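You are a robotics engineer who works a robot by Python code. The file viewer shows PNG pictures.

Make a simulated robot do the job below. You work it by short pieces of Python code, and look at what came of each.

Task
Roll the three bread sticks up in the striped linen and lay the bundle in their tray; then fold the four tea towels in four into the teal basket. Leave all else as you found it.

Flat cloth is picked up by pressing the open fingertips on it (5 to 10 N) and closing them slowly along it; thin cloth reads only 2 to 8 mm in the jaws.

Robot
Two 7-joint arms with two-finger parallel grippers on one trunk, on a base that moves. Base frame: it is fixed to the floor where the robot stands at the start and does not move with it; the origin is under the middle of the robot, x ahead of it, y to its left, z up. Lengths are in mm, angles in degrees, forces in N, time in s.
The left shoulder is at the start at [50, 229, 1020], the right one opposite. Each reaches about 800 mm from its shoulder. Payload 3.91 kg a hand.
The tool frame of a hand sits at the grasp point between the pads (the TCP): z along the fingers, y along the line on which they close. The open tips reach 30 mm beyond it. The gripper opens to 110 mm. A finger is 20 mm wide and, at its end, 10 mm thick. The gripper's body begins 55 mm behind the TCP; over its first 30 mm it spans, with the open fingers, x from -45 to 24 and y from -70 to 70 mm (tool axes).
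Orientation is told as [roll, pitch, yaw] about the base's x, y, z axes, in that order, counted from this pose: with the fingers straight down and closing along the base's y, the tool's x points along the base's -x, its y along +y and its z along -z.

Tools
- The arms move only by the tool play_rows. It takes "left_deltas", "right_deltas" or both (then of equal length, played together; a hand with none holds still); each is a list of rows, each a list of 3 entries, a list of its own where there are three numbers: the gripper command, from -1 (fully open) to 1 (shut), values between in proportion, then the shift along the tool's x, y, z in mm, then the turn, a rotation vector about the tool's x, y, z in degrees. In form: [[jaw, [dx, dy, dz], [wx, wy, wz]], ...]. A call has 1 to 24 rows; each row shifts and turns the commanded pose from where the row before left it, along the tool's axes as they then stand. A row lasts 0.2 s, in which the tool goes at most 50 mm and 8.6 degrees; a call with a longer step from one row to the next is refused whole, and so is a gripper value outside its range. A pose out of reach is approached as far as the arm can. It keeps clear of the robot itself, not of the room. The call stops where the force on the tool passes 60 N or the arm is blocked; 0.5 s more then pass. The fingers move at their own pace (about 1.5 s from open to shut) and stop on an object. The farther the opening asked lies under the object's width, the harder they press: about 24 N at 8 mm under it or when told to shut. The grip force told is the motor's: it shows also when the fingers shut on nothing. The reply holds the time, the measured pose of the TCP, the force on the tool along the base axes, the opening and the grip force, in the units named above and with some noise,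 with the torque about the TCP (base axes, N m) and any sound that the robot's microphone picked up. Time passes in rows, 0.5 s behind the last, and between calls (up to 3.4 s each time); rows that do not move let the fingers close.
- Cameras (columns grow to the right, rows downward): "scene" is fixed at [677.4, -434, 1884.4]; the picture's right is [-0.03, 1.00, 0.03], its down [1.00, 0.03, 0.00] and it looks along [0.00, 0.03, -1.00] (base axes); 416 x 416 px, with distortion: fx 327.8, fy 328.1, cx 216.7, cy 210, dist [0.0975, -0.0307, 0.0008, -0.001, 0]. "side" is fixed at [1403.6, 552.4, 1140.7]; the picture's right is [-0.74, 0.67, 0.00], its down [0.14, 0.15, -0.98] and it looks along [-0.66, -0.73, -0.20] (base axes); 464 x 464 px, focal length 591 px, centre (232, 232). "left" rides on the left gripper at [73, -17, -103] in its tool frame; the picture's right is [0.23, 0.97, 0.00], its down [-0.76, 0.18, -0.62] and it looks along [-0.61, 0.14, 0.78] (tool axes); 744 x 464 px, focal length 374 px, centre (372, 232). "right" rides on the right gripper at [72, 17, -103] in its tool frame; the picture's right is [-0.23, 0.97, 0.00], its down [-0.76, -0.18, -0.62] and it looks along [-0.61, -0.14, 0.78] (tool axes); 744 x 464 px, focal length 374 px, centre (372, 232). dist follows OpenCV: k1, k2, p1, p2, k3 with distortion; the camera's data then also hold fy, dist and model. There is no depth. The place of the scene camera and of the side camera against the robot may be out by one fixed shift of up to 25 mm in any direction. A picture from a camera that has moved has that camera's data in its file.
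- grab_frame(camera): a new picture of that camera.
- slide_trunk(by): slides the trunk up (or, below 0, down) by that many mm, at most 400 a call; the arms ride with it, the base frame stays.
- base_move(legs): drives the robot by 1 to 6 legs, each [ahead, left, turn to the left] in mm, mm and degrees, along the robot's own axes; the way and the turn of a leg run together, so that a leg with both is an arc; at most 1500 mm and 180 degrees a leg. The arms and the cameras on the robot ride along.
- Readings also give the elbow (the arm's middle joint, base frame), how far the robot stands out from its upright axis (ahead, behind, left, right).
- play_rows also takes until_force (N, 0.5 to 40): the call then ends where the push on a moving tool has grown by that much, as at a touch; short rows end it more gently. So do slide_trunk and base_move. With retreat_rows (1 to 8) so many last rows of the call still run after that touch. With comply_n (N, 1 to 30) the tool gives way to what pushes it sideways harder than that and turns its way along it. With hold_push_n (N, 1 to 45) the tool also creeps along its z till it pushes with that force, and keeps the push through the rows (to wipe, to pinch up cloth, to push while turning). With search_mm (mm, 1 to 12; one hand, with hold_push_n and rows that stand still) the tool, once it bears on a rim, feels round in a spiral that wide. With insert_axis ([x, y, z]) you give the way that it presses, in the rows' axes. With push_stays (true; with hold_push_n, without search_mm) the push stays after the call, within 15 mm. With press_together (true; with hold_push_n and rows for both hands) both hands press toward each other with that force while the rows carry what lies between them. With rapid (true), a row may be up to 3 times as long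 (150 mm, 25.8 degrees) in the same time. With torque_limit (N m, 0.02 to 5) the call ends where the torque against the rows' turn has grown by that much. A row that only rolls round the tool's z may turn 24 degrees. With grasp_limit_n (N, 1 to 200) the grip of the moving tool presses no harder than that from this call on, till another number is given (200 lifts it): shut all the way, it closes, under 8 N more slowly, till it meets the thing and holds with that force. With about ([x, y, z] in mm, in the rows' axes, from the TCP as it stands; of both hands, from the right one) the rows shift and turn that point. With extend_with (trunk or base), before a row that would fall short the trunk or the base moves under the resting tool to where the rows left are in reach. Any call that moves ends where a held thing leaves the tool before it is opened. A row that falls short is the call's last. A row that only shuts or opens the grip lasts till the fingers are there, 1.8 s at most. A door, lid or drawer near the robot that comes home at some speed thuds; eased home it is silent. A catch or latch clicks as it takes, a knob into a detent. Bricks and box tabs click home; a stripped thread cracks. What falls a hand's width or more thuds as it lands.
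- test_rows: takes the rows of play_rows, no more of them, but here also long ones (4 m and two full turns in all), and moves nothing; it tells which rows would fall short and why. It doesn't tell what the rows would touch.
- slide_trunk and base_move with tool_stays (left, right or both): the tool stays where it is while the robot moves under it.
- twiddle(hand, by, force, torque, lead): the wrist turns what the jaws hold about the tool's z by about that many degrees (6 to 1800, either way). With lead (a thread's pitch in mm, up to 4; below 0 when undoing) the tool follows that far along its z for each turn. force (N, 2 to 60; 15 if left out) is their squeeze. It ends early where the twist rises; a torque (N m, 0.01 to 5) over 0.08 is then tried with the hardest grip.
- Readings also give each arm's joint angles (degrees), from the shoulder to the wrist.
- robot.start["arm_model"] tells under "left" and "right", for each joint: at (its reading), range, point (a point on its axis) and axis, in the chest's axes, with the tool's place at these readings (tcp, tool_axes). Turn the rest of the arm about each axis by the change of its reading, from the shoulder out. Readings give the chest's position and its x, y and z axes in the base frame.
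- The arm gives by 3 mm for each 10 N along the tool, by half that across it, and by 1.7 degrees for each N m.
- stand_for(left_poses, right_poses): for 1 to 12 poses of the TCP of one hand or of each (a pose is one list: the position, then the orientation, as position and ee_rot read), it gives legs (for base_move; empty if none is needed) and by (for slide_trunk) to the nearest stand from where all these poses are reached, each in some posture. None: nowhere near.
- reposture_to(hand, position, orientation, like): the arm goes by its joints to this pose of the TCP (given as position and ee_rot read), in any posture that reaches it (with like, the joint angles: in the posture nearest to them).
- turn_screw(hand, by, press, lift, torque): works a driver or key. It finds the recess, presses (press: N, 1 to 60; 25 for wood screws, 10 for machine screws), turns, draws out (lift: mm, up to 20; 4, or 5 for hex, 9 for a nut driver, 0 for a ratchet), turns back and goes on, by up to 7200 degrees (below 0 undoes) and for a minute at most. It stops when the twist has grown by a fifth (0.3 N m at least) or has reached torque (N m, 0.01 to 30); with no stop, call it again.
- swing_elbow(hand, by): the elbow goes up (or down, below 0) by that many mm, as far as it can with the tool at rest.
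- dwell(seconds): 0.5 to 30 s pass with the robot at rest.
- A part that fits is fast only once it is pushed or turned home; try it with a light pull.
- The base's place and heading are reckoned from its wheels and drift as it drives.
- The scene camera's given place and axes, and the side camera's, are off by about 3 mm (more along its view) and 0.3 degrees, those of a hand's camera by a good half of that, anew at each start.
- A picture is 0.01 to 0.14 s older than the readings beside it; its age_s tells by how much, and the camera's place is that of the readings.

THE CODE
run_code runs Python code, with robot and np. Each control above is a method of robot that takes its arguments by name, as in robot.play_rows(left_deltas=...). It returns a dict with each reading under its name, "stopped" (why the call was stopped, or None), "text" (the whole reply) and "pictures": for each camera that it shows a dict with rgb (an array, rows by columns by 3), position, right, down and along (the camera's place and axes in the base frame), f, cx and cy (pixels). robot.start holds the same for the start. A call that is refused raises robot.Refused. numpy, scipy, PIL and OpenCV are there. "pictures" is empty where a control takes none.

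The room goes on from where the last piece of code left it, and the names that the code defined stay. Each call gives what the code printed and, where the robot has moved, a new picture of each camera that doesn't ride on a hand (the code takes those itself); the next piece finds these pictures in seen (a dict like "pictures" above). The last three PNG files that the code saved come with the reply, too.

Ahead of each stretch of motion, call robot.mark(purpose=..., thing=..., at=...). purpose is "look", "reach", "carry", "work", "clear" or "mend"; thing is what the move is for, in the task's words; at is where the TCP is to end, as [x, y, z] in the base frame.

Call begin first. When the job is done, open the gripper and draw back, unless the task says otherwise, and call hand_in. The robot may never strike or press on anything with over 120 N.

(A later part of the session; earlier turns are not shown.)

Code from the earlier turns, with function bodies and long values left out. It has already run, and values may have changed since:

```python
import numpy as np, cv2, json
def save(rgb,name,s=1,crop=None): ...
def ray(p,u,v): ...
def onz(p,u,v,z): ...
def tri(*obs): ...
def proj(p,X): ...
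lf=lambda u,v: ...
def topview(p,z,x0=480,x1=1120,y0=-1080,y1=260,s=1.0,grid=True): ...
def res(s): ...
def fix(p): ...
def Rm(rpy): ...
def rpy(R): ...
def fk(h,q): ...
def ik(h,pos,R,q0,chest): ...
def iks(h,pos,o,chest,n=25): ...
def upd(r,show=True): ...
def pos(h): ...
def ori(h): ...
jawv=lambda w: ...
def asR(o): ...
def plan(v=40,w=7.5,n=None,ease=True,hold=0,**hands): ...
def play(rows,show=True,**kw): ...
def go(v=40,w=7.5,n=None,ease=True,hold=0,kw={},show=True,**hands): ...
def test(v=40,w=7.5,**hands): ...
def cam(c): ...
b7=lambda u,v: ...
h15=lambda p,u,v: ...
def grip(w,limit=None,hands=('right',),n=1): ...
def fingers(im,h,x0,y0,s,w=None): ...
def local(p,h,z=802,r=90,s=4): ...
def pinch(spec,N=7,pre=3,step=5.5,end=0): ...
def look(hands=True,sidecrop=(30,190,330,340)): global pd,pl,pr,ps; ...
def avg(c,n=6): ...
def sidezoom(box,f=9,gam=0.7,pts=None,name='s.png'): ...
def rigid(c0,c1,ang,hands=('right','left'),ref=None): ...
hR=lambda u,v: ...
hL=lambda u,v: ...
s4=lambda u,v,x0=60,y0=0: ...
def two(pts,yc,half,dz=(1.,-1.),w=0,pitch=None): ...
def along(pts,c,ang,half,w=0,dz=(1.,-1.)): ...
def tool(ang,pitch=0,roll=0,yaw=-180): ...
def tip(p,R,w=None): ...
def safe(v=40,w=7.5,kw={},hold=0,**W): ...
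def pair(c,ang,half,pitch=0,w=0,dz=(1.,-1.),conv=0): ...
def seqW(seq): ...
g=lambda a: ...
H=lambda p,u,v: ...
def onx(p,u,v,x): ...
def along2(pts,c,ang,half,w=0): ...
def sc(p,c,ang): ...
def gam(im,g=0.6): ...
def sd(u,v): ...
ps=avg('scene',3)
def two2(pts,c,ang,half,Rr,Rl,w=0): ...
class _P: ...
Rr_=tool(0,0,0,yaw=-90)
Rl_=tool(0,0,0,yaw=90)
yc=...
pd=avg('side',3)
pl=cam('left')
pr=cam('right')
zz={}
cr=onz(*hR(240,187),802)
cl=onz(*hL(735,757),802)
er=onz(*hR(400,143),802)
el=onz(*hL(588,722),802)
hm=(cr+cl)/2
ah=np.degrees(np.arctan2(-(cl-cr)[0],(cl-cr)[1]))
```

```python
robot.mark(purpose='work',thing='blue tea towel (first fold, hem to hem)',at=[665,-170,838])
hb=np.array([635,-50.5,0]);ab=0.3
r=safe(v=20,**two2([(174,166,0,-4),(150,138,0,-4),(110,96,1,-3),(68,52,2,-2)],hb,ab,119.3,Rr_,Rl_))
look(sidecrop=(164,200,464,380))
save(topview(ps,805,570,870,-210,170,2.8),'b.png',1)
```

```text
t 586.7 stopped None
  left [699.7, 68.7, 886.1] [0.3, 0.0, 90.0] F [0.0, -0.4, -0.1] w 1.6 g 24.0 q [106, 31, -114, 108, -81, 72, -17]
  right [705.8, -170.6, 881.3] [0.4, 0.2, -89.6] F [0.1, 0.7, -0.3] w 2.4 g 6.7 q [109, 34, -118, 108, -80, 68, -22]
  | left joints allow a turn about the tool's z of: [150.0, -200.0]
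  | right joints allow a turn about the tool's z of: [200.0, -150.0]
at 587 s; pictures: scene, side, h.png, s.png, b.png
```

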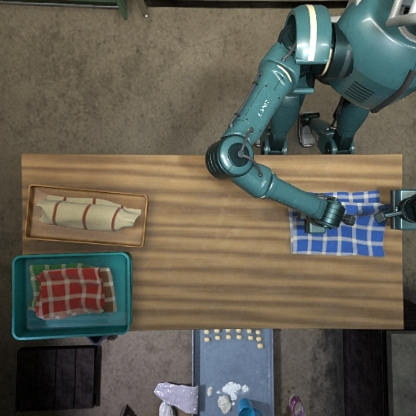

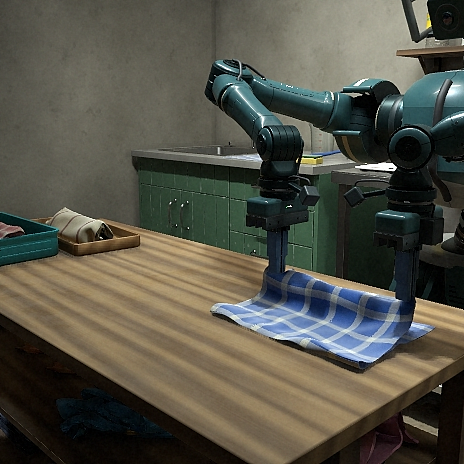

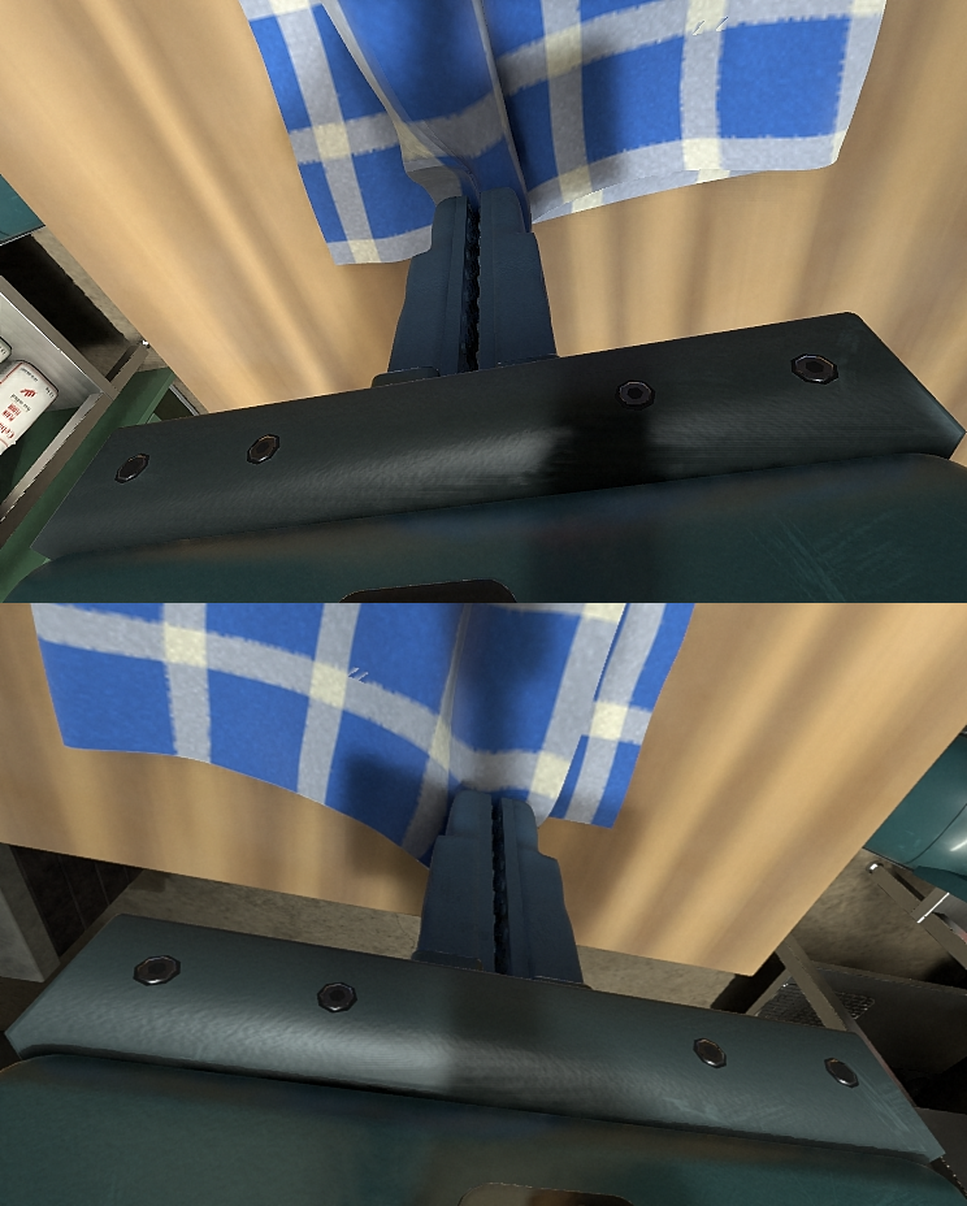

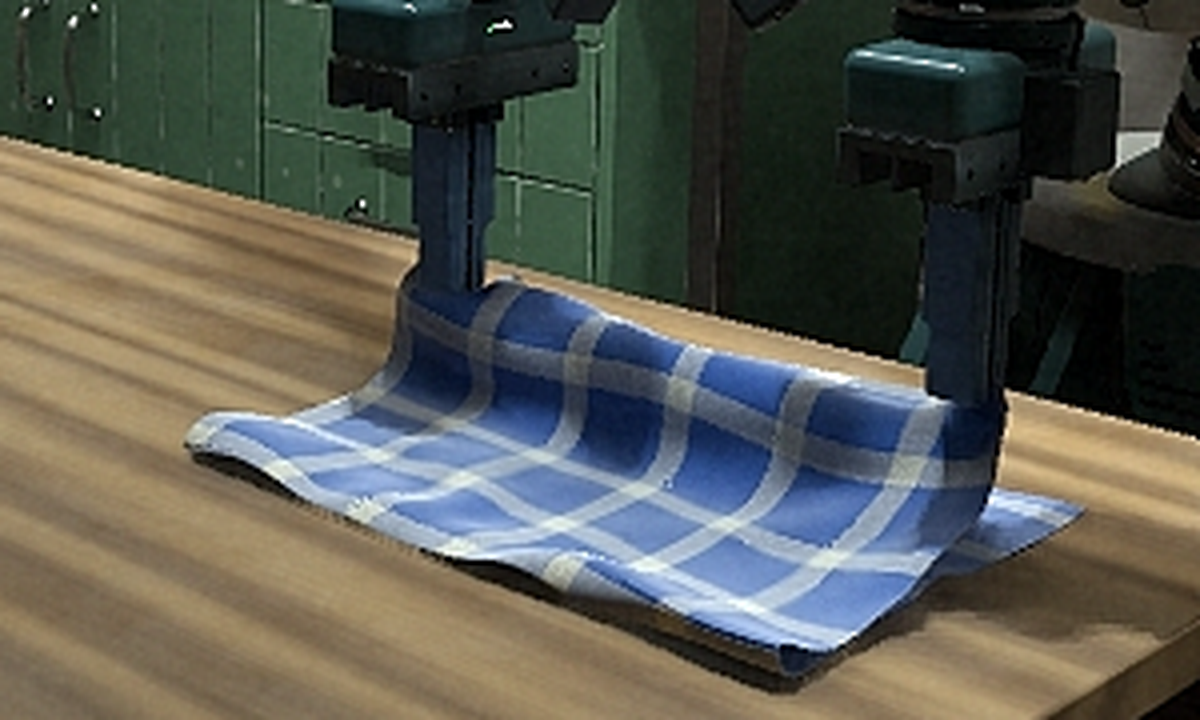

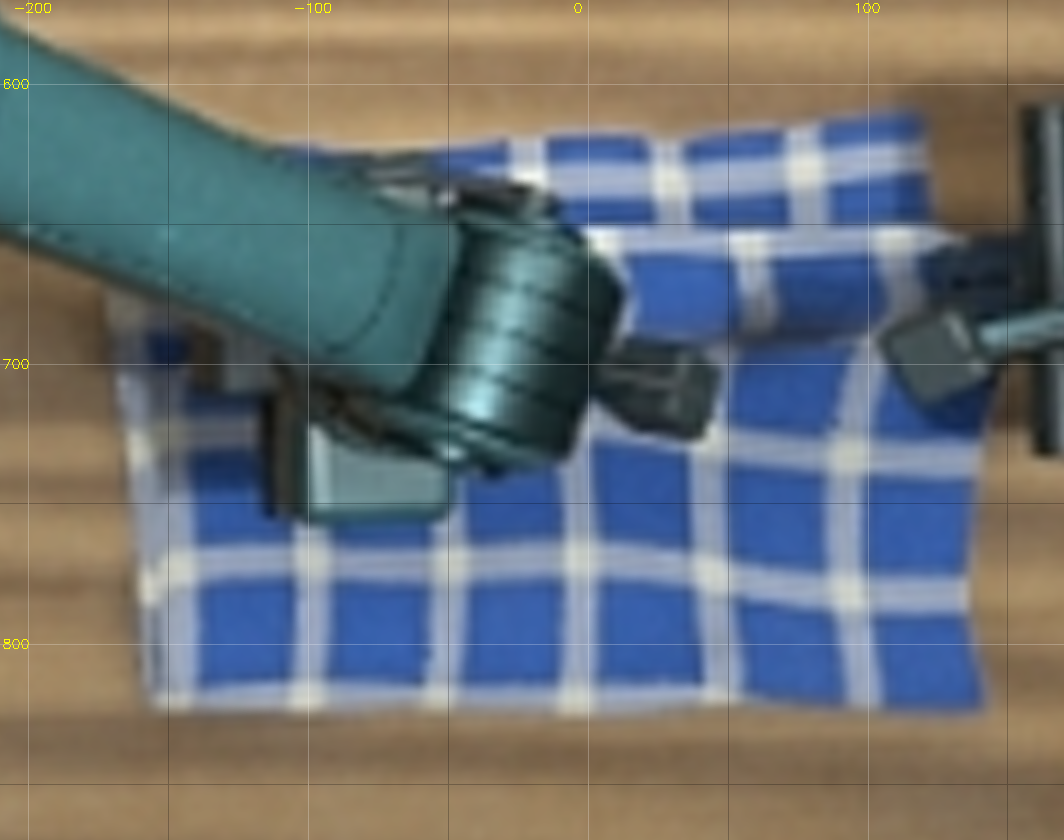

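```python
print(pos('left'),ori('left'),pos('right'),ori('right'))
print(hb,ab)
```

```text
[699.7  68.7 886.1] [[-1.66533454e-16 -9.99986292e-01 -5.23596383e-03]
 [-1.00000000e+00  1.66533454e-16  4.33680869e-19]
 [ 0.00000000e+00  5.23596383e-03 -9.99986292e-01]] [ 705.8 -170.6  881.3] [[-0.00698122  0.99995143  0.00695672]
 [ 0.99996954  0.00695672  0.00353922]
 [ 0.00349065  0.00698122 -0.99996954]]
[635.  -50.5   0. ] 0.3
at 587 s; pictures: none, as the robot has not moved
```

```python
hb=np.array([635.,-54.5,0])
robot.mark(purpose="work",thing="blue tea towel",at=[665,-54,839])
r=safe(v=12,**two2([(44,25,0,0),(30,6.5,0,1.3)],hb,ab,119.3,Rr_,Rl_))
look()
```

```text
t 588.7 stopped None
  left [664.5, 64.8, 837.4] [-0.2, -0.1, 90.5] F [0.0, -0.4, 0.1] w 1.6 g 23.8 q [102, 30, -118, 115, -89, 66, -7]
  right [665.6, -173.6, 840.2] [-0.1, -0.3, -89.6] F [0.2, 0.5, -0.3] w 2.4 g 6.8 q [106, 34, -123, 116, -87, 64, -15]
  | left joints allow a turn about the tool's z of: [160.0, -180.0]
  | right joints allow a turn about the tool's z of: [190.0, -150.0]
at 589 s; pictures: scene, side, h.png, s.png
```

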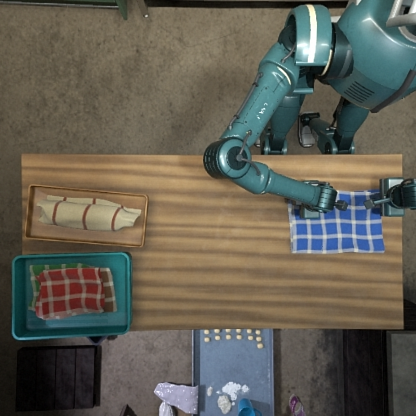

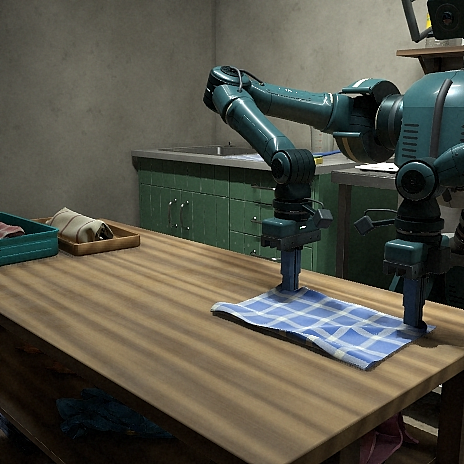

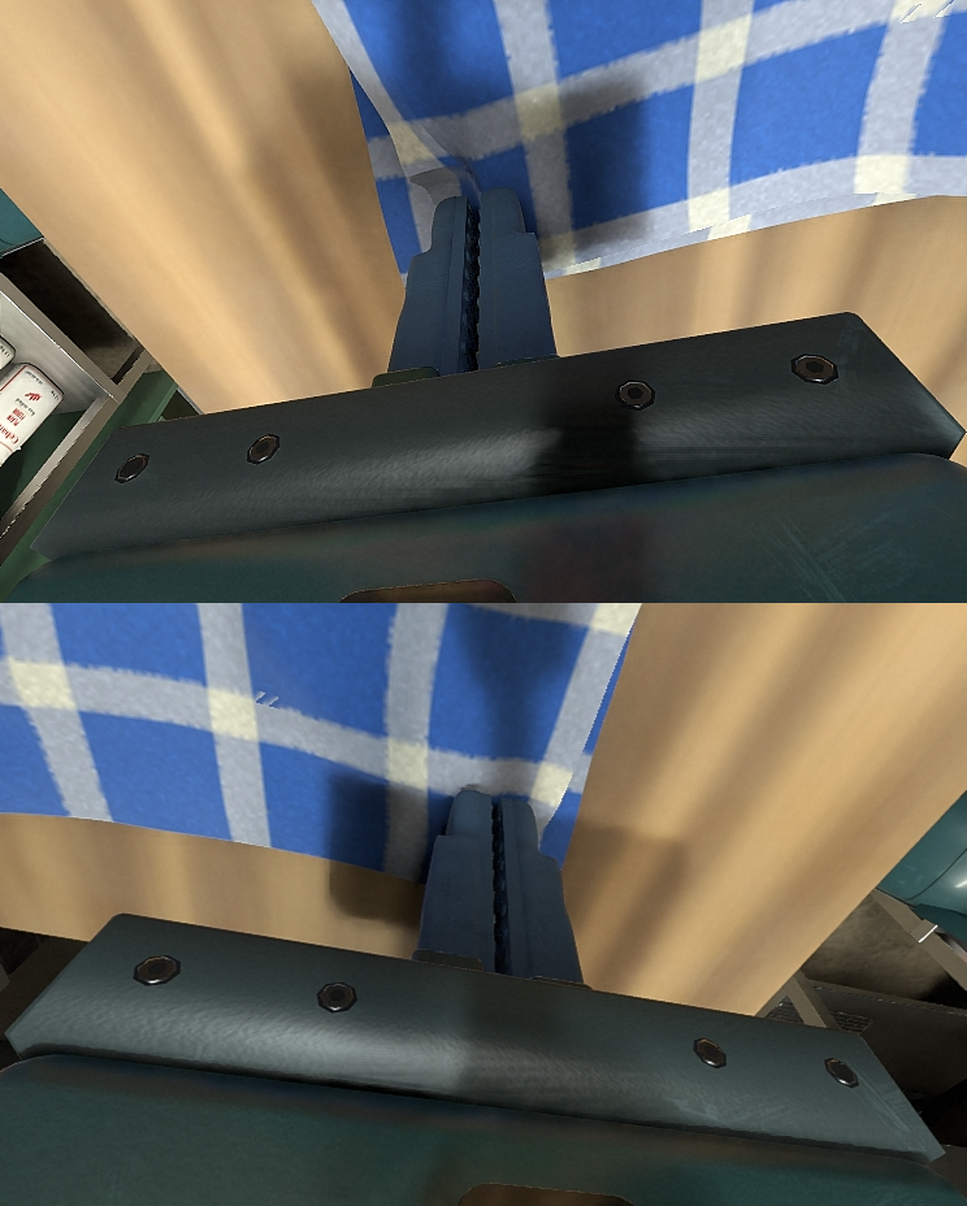

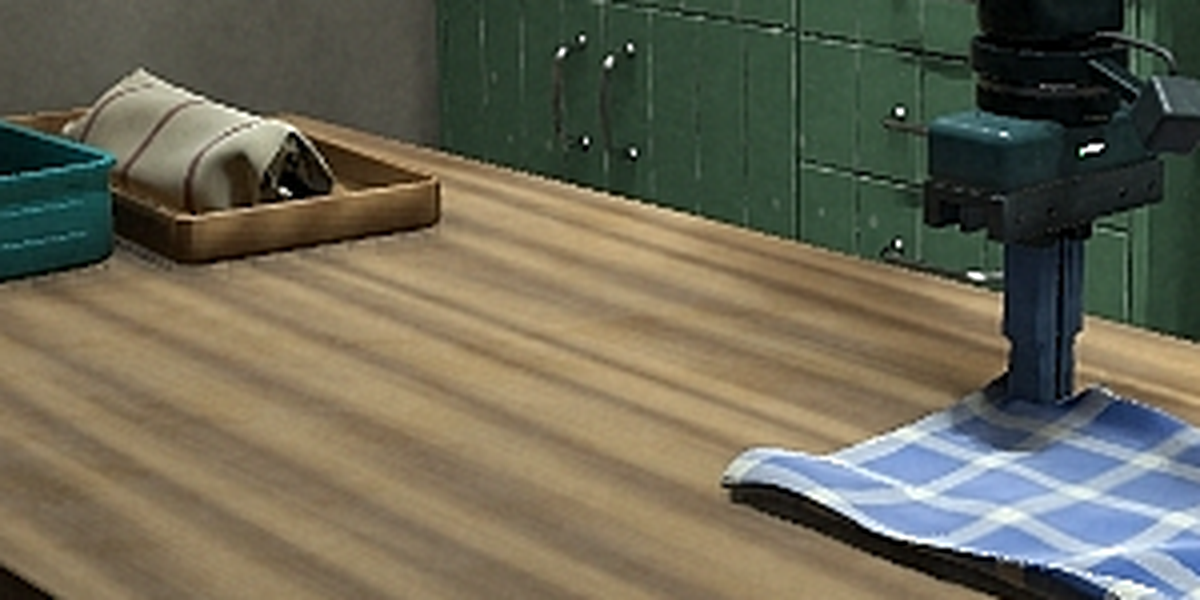

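```python
robot.mark(purpose="clear",thing="blue tea towel",at=[649,-54,882])
r=go(v=8,n=9,ease=False,**two2([(26,6.5,0,1.3,14),(17,7.5,0,1.3,30),(11,21,0,1,38),(14,50,0,0,48)],hb,ab,119.3,Rr_,Rl_))
look(sidecrop=(180,240,464,400))
a=topview(pr,803,580,900,-260,140,2.2);b=topview(pl,803,580,900,-260,140,2.2)
save(np.vstack([a,b]),'t.png',1)
```

```text
t 591.0 stopped None
  left [648.1, 65.4, 882.8] [0.0, 0.5, 90.5] F [-0.2, 0.1, -0.3] w 46.2 g 0.1 q [107, 33, -114, 120, -84, 70, -6]
  right [650.1, -173.7, 882.2] [0.0, -0.2, -89.5] F [0.2, 0.1, -0.2] w 49.0 g 0.0 q [111, 37, -120, 121, -83, 68, -14]
  | left joints allow a turn about the tool's z of: [160.0, -180.0]
  | right joints allow a turn about the tool's z of: [190.0, -160.0]
at 591 s; pictures: scene, side, h.png, s.png, t.png
```

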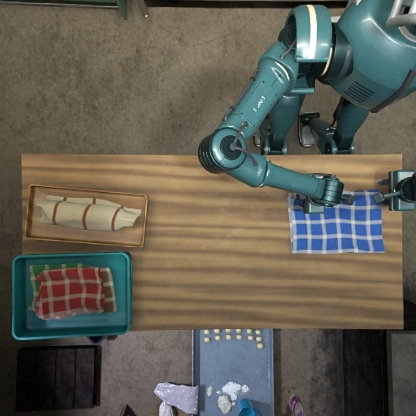

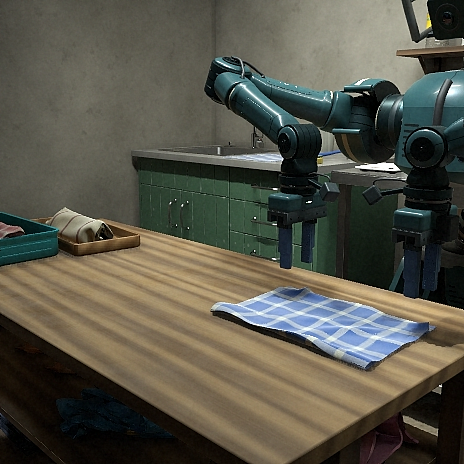

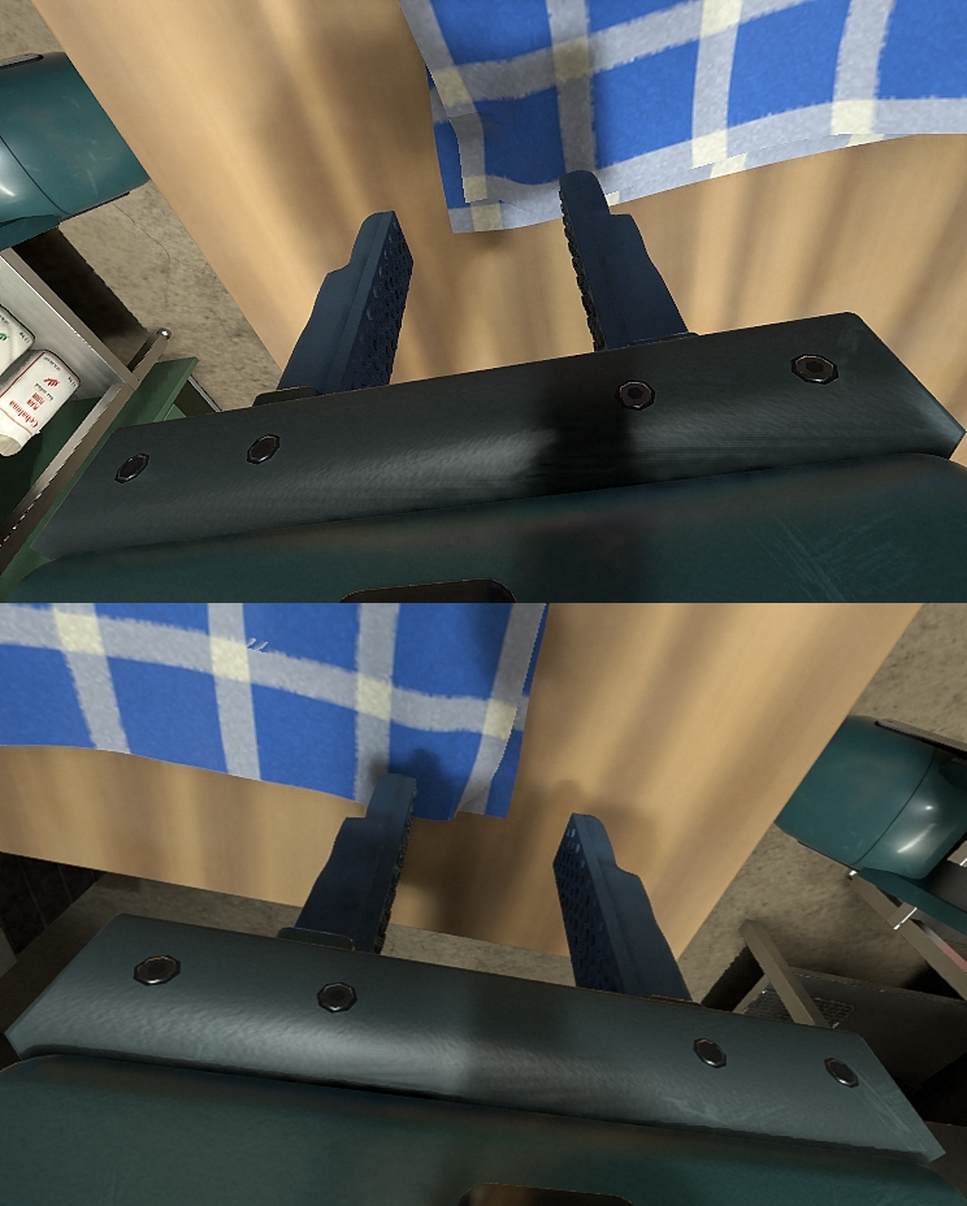

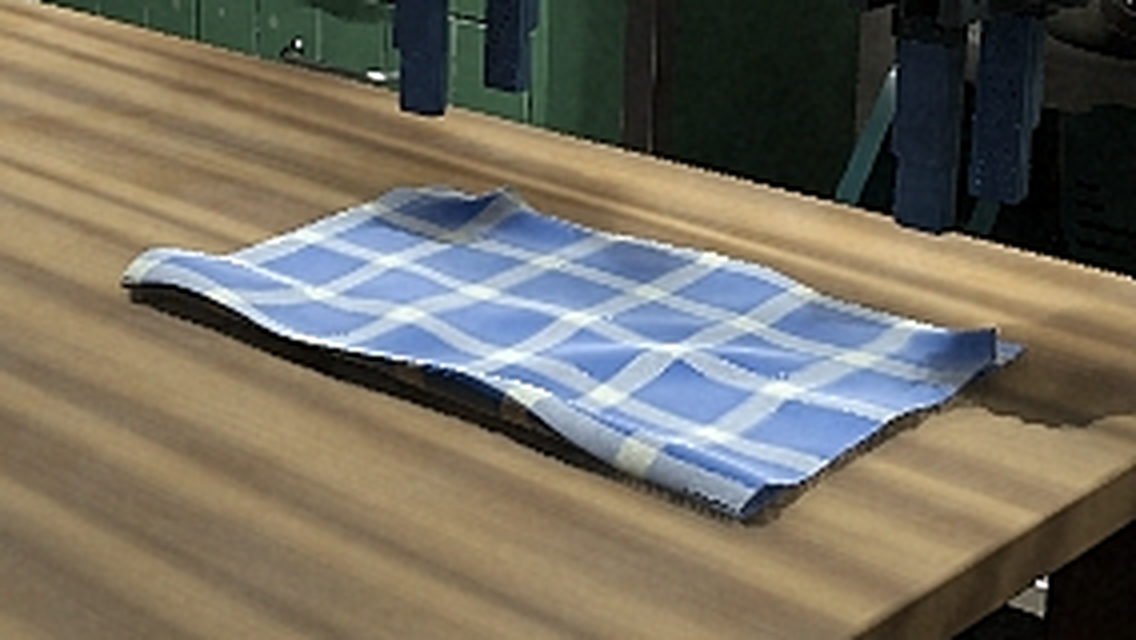

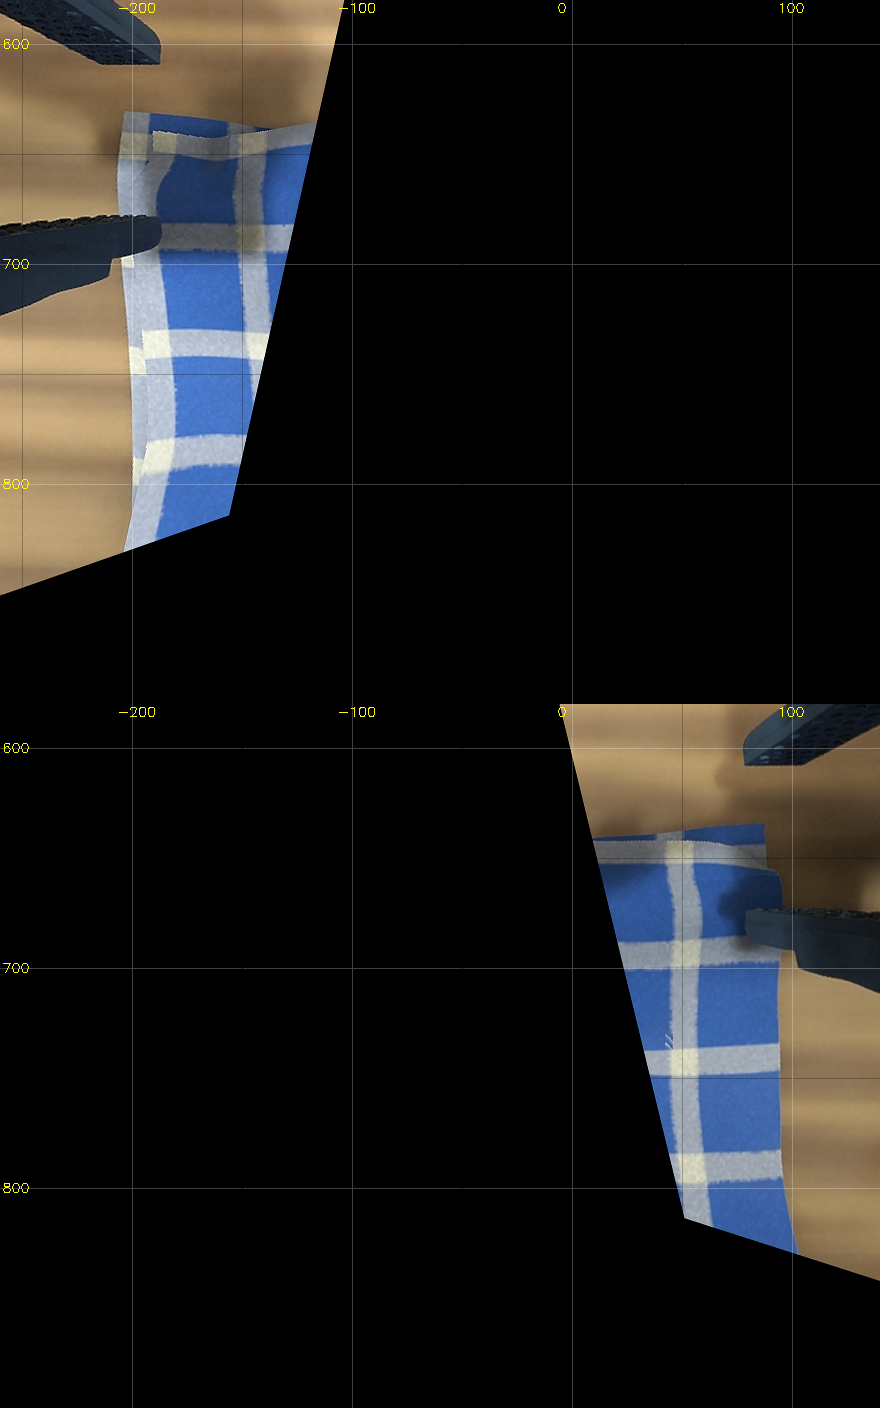

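```python
a2=0.5
cn=np.array([637.,-53.,0]);u=np.array([np.cos(np.radians(a2)),np.sin(np.radians(a2)),0])
pR=cn+24*u;pL=cn+183*u
print(pR,pL)
robot.mark(purpose="reach",thing="blue tea towel",at=[661,-53,838])
W=dict(right=[([654,-128,896],Rm([0,0,-128]),58),(pR+[0,-8,876],Rm([0,0,-172]),66),(pR+[0,0,860],tool(a2),68)],
       left=[([772,40,905],Rm([0,0,138]),58),(pL+[0,12,878],Rm([0,0,174]),66),(pL+[0,0,860],tool(a2),68)])
r=safe(v=30,w=7.5,**W)
look(sidecrop=(180,220,464,400))
a=fingers(topview(pr,804,580,900,-260,140,2.2),'right',580,-260,2.2);b=fingers(topview(pl,804,580,900,-260,140,2.2),'left',580,-260,2.2)
save(np.vstack([a,b]),'t.png',1)
```

```text
[660.99908615 -52.79056315   0.        ] [819.99303192 -51.403044     0.        ]
t 594.6 stopped None
  left [819.6, -52.2, 858.3] [0.0, 0.0, -179.7] F [-0.1, 0.0, 0.0] w 67.2 g 0.0 q [98, 0, -116, 60, -69, 72, 56]
  right [660.9, -52.1, 860.3] [0.0, -0.1, -179.6] F [0.0, 0.2, 0.0] w 66.2 g 0.1 q [110, 11, -121, 106, -76, 60, 84]
  | left joints allow a turn about the tool's z of: [230.0, -120.0]
  | right joints allow a turn about the tool's z of: [110.0, -250.0]
at 595 s; pictures: scene, side, h.png, s.png, t.png
```

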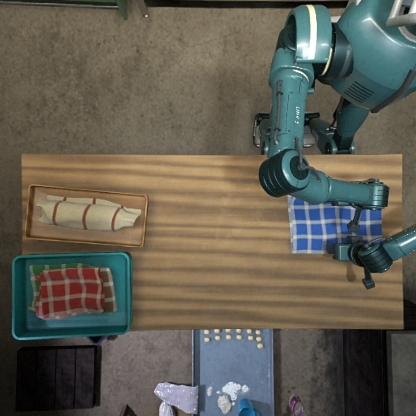

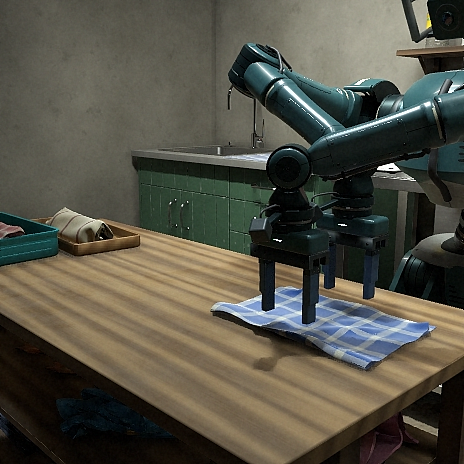

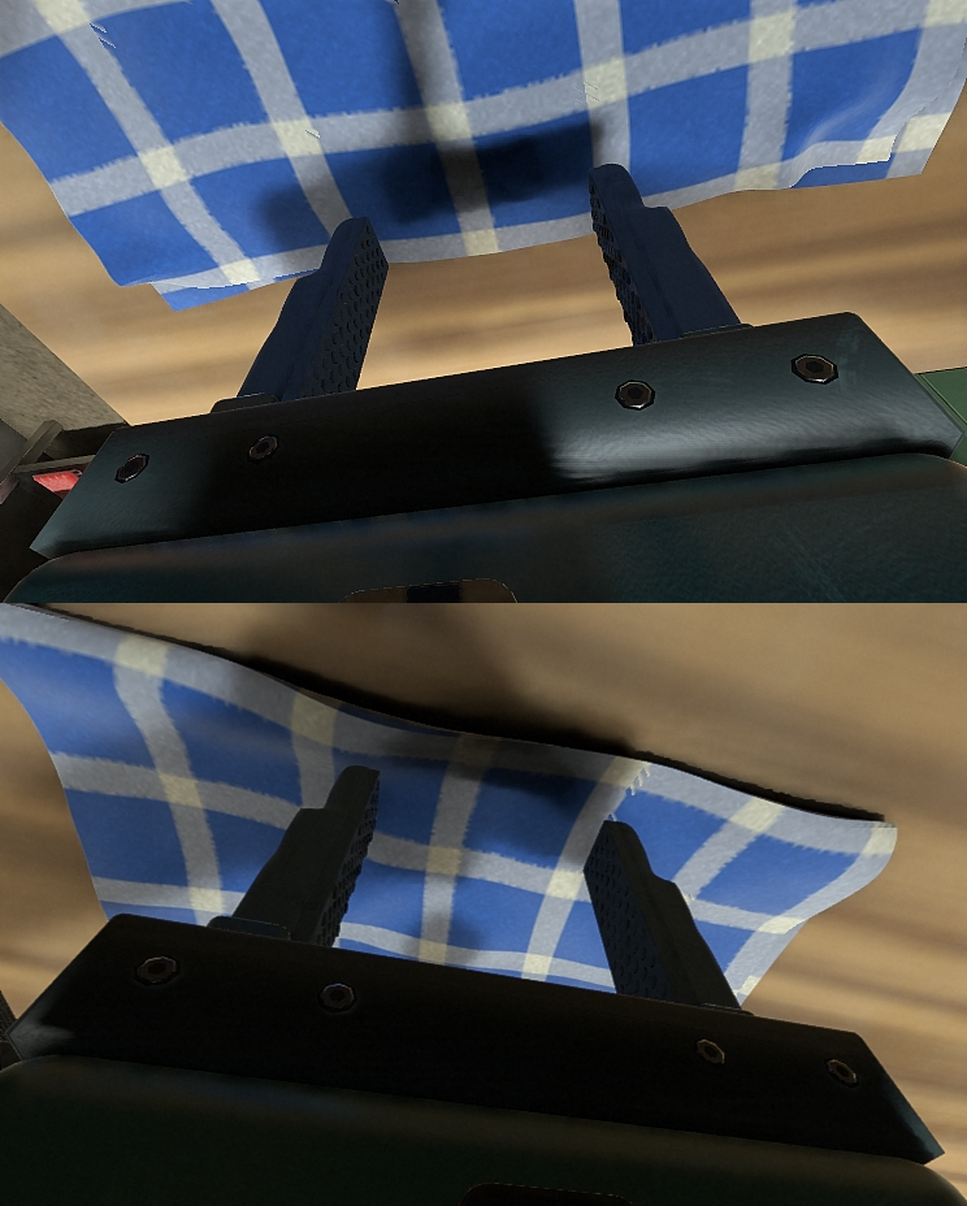

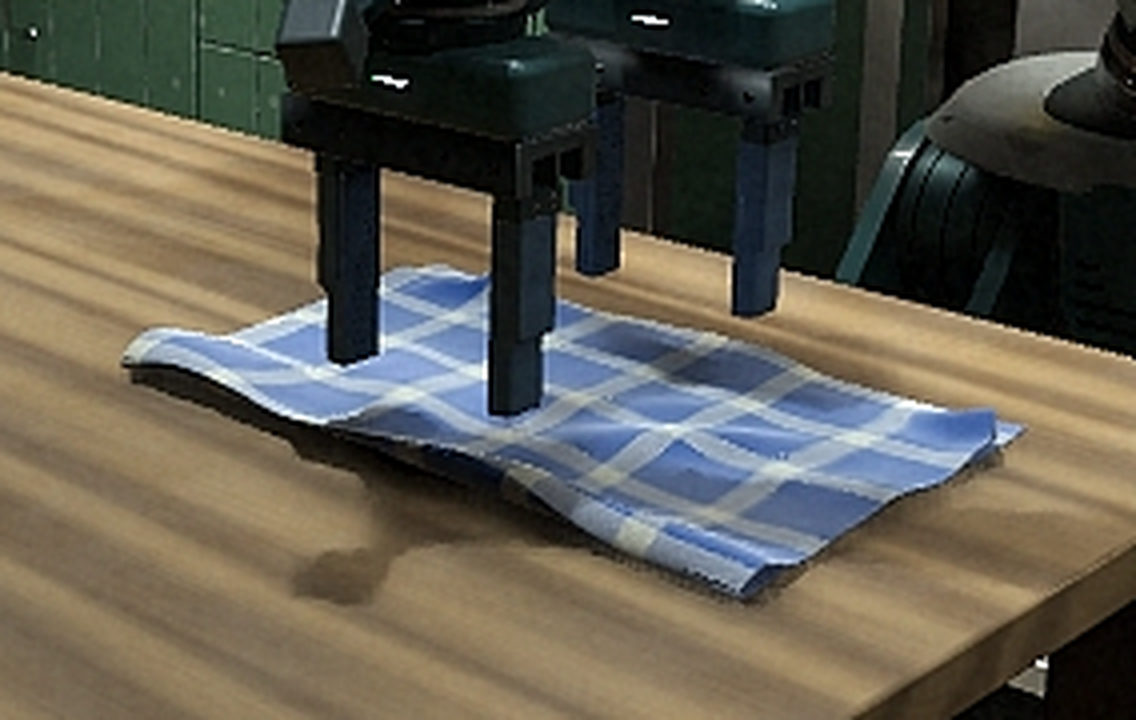

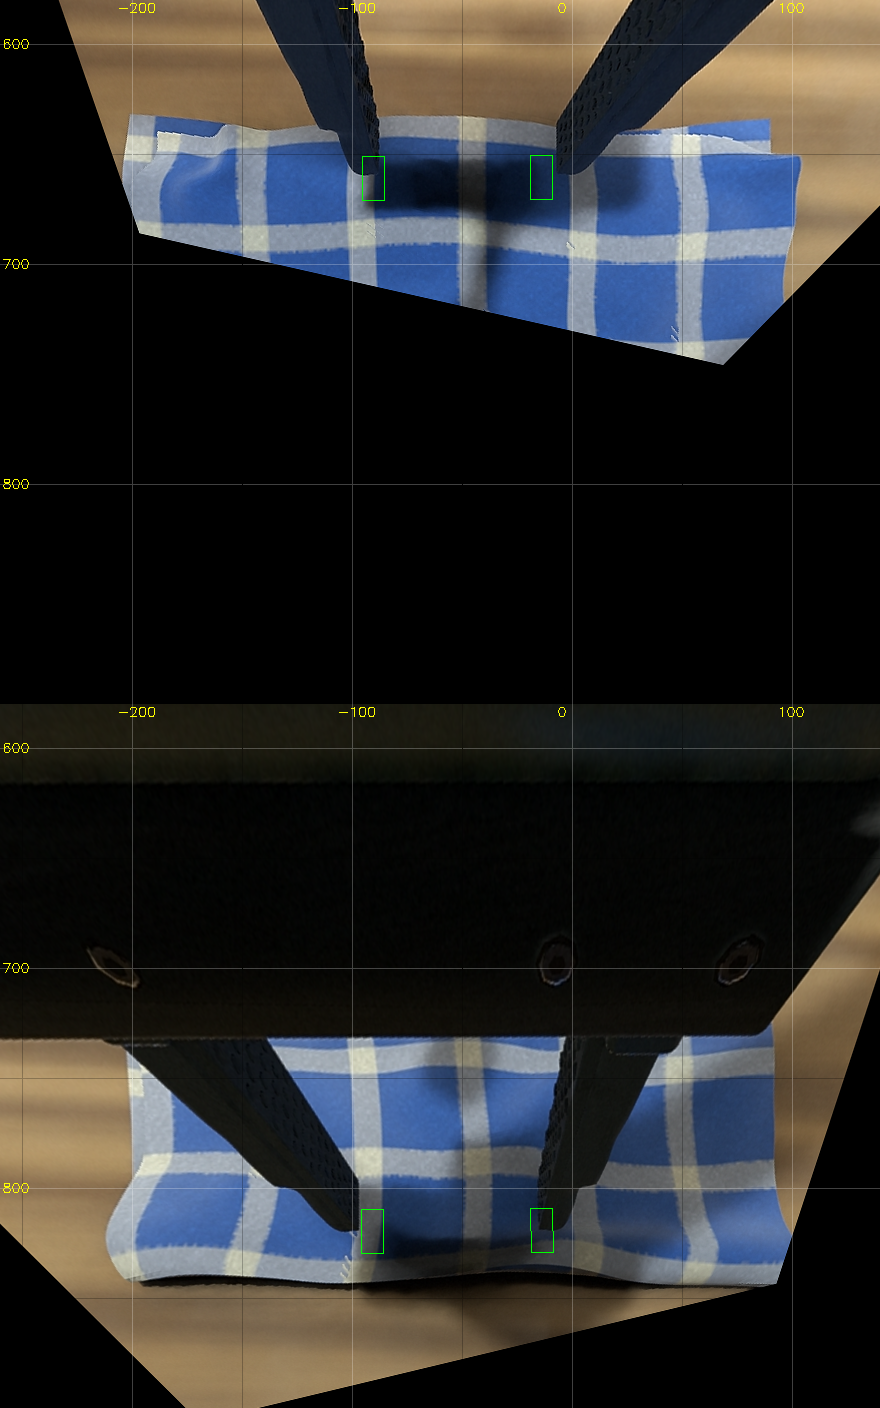

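```python
pR=np.array([662.,-52.5,0]);pL=np.array([819.,-52.5,0]);a2=0.
robot.mark(purpose="reach",thing="blue tea towel",at=[662,-52,835])
r=go(v=10,n=4,right=[(pR+[0,0,838],tool(a2),68)],left=[(pL+[0,0,835],tool(a2),68)])
r=pinch(dict(right=[0,0,0],left=[0,0,0]),N=10,pre=4)
look(sidecrop=(180,220,464,400))
```

```text
t 595.9 stopped None
  left [819.6, -52.1, 835.5] [0.0, 0.1, -179.8] F [-0.2, 0.0, 0.3] w 67.2 g 0.2 q [96, 0, -117, 59, -70, 70, 56]
  right [662.2, -53.1, 837.8] [0.0, -0.2, 179.9] F [0.1, 0.3, -0.2] w 66.2 g 0.1 q [108, 10, -123, 105, -78, 58, 85]
  | left joints allow a turn about the tool's z of: [220.0, -120.0]
  | right joints allow a turn about the tool's z of: [90.0, -250.0]
t 606.7 stopped None
  left [819.4, -52.1, 831.1] [-0.1, -0.1, -179.8] F [-1.4, 1.4, 9.6] w 6.5 g 10.8 q [95, -1, -117, 58, -70, 70, 55]
  right [663.1, -51.3, 833.3] [-0.3, 0.3, -179.8] F [2.0, 2.0, 9.7] w 4.1 g 24.0 q [107, 10, -123, 105, -79, 57, 85]
  | left joints allow a turn about the tool's z of: [220.0, -120.0]
  | right joints allow a turn about the tool's z of: [100.0, -250.0]
at 607 s; pictures: scene, side, h.png, s.png
```

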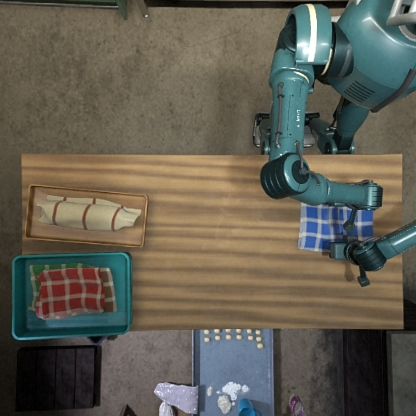

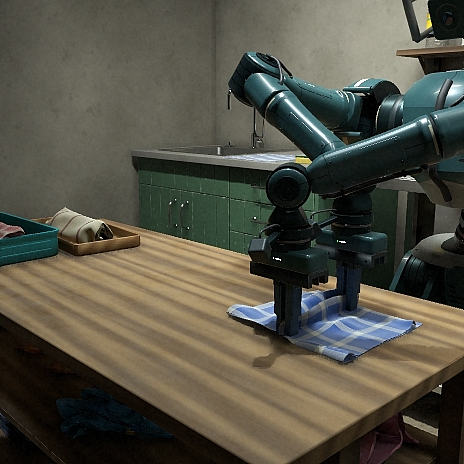

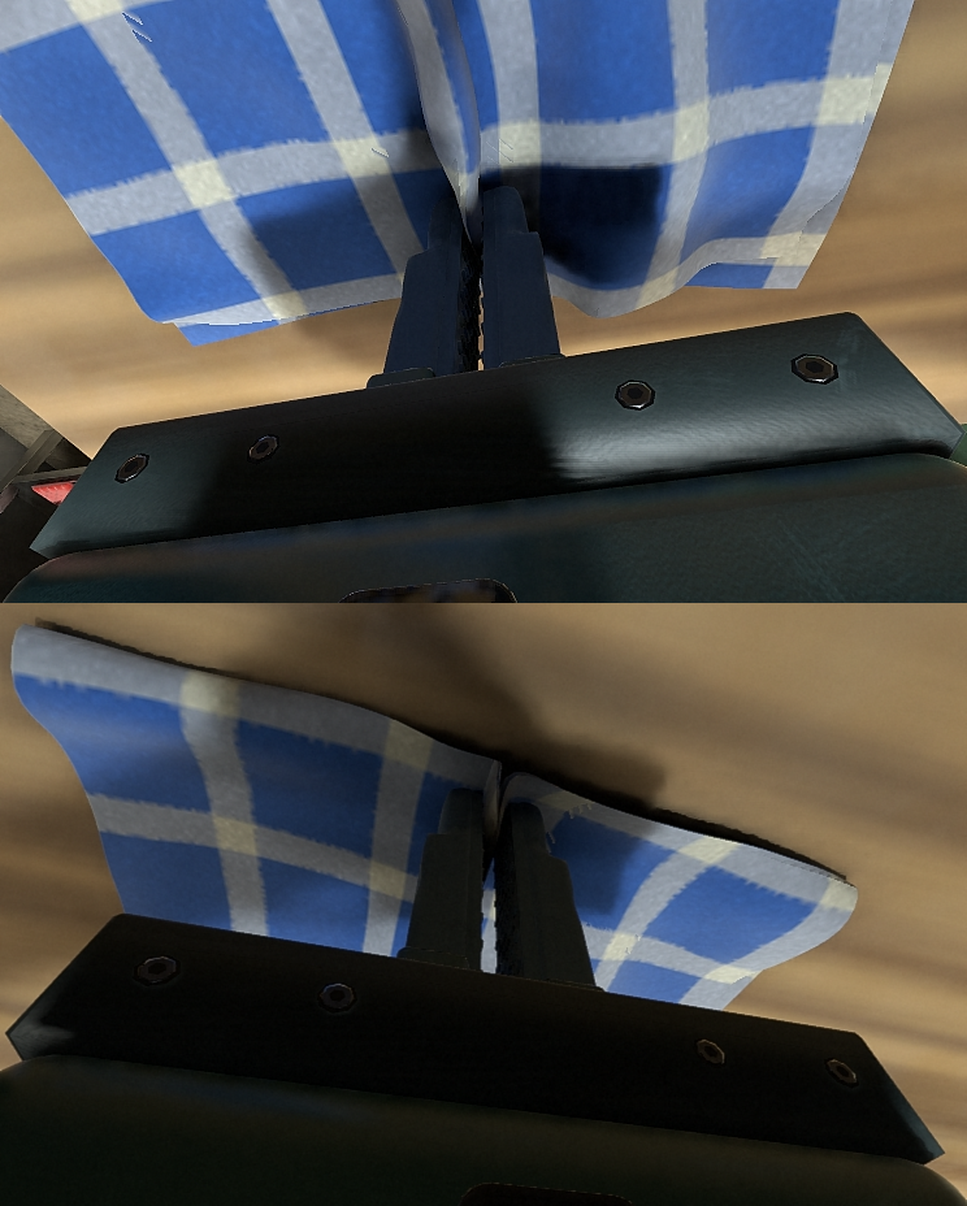

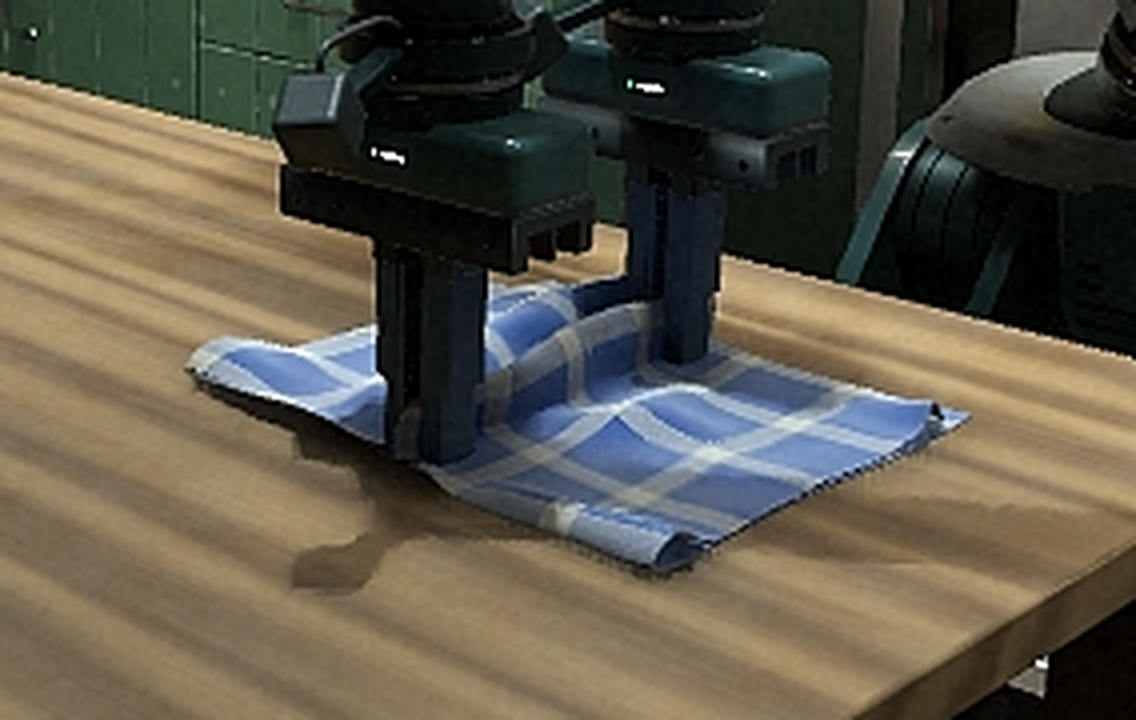

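```python
cb=np.array([741.2,-51.7,0]);hf=78.0
robot.mark(purpose="work",thing="blue tea towel",at=[760,-60,1030])
W=seqW([pair(cb+[0,0,870],0,78.2),pair(cb+[0,0,915],1,78.1)])
r=safe(v=20,w=6.5,**W)
look(sidecrop=(180,160,464,400))
```

```text
t 608.8 stopped None
  left [819.3, -50.5, 939.3] [-0.2, -0.1, -179.2] F [-0.6, 0.0, -0.5] w 3.6 g 24.0 q [105, 2, -112, 61, -66, 80, 56]
  right [662.5, -54.6, 941.1] [0.0, -0.1, -179.2] F [0.7, 0.3, -0.3] w 4.1 g 24.2 q [117, 15, -113, 107, -68, 69, 80]
  | left joints allow a turn about the tool's z of: [230.0, -120.0]
  | right joints allow a turn about the tool's z of: [120.0, -250.0]
at 609 s; pictures: scene, side, h.png, s.png
```

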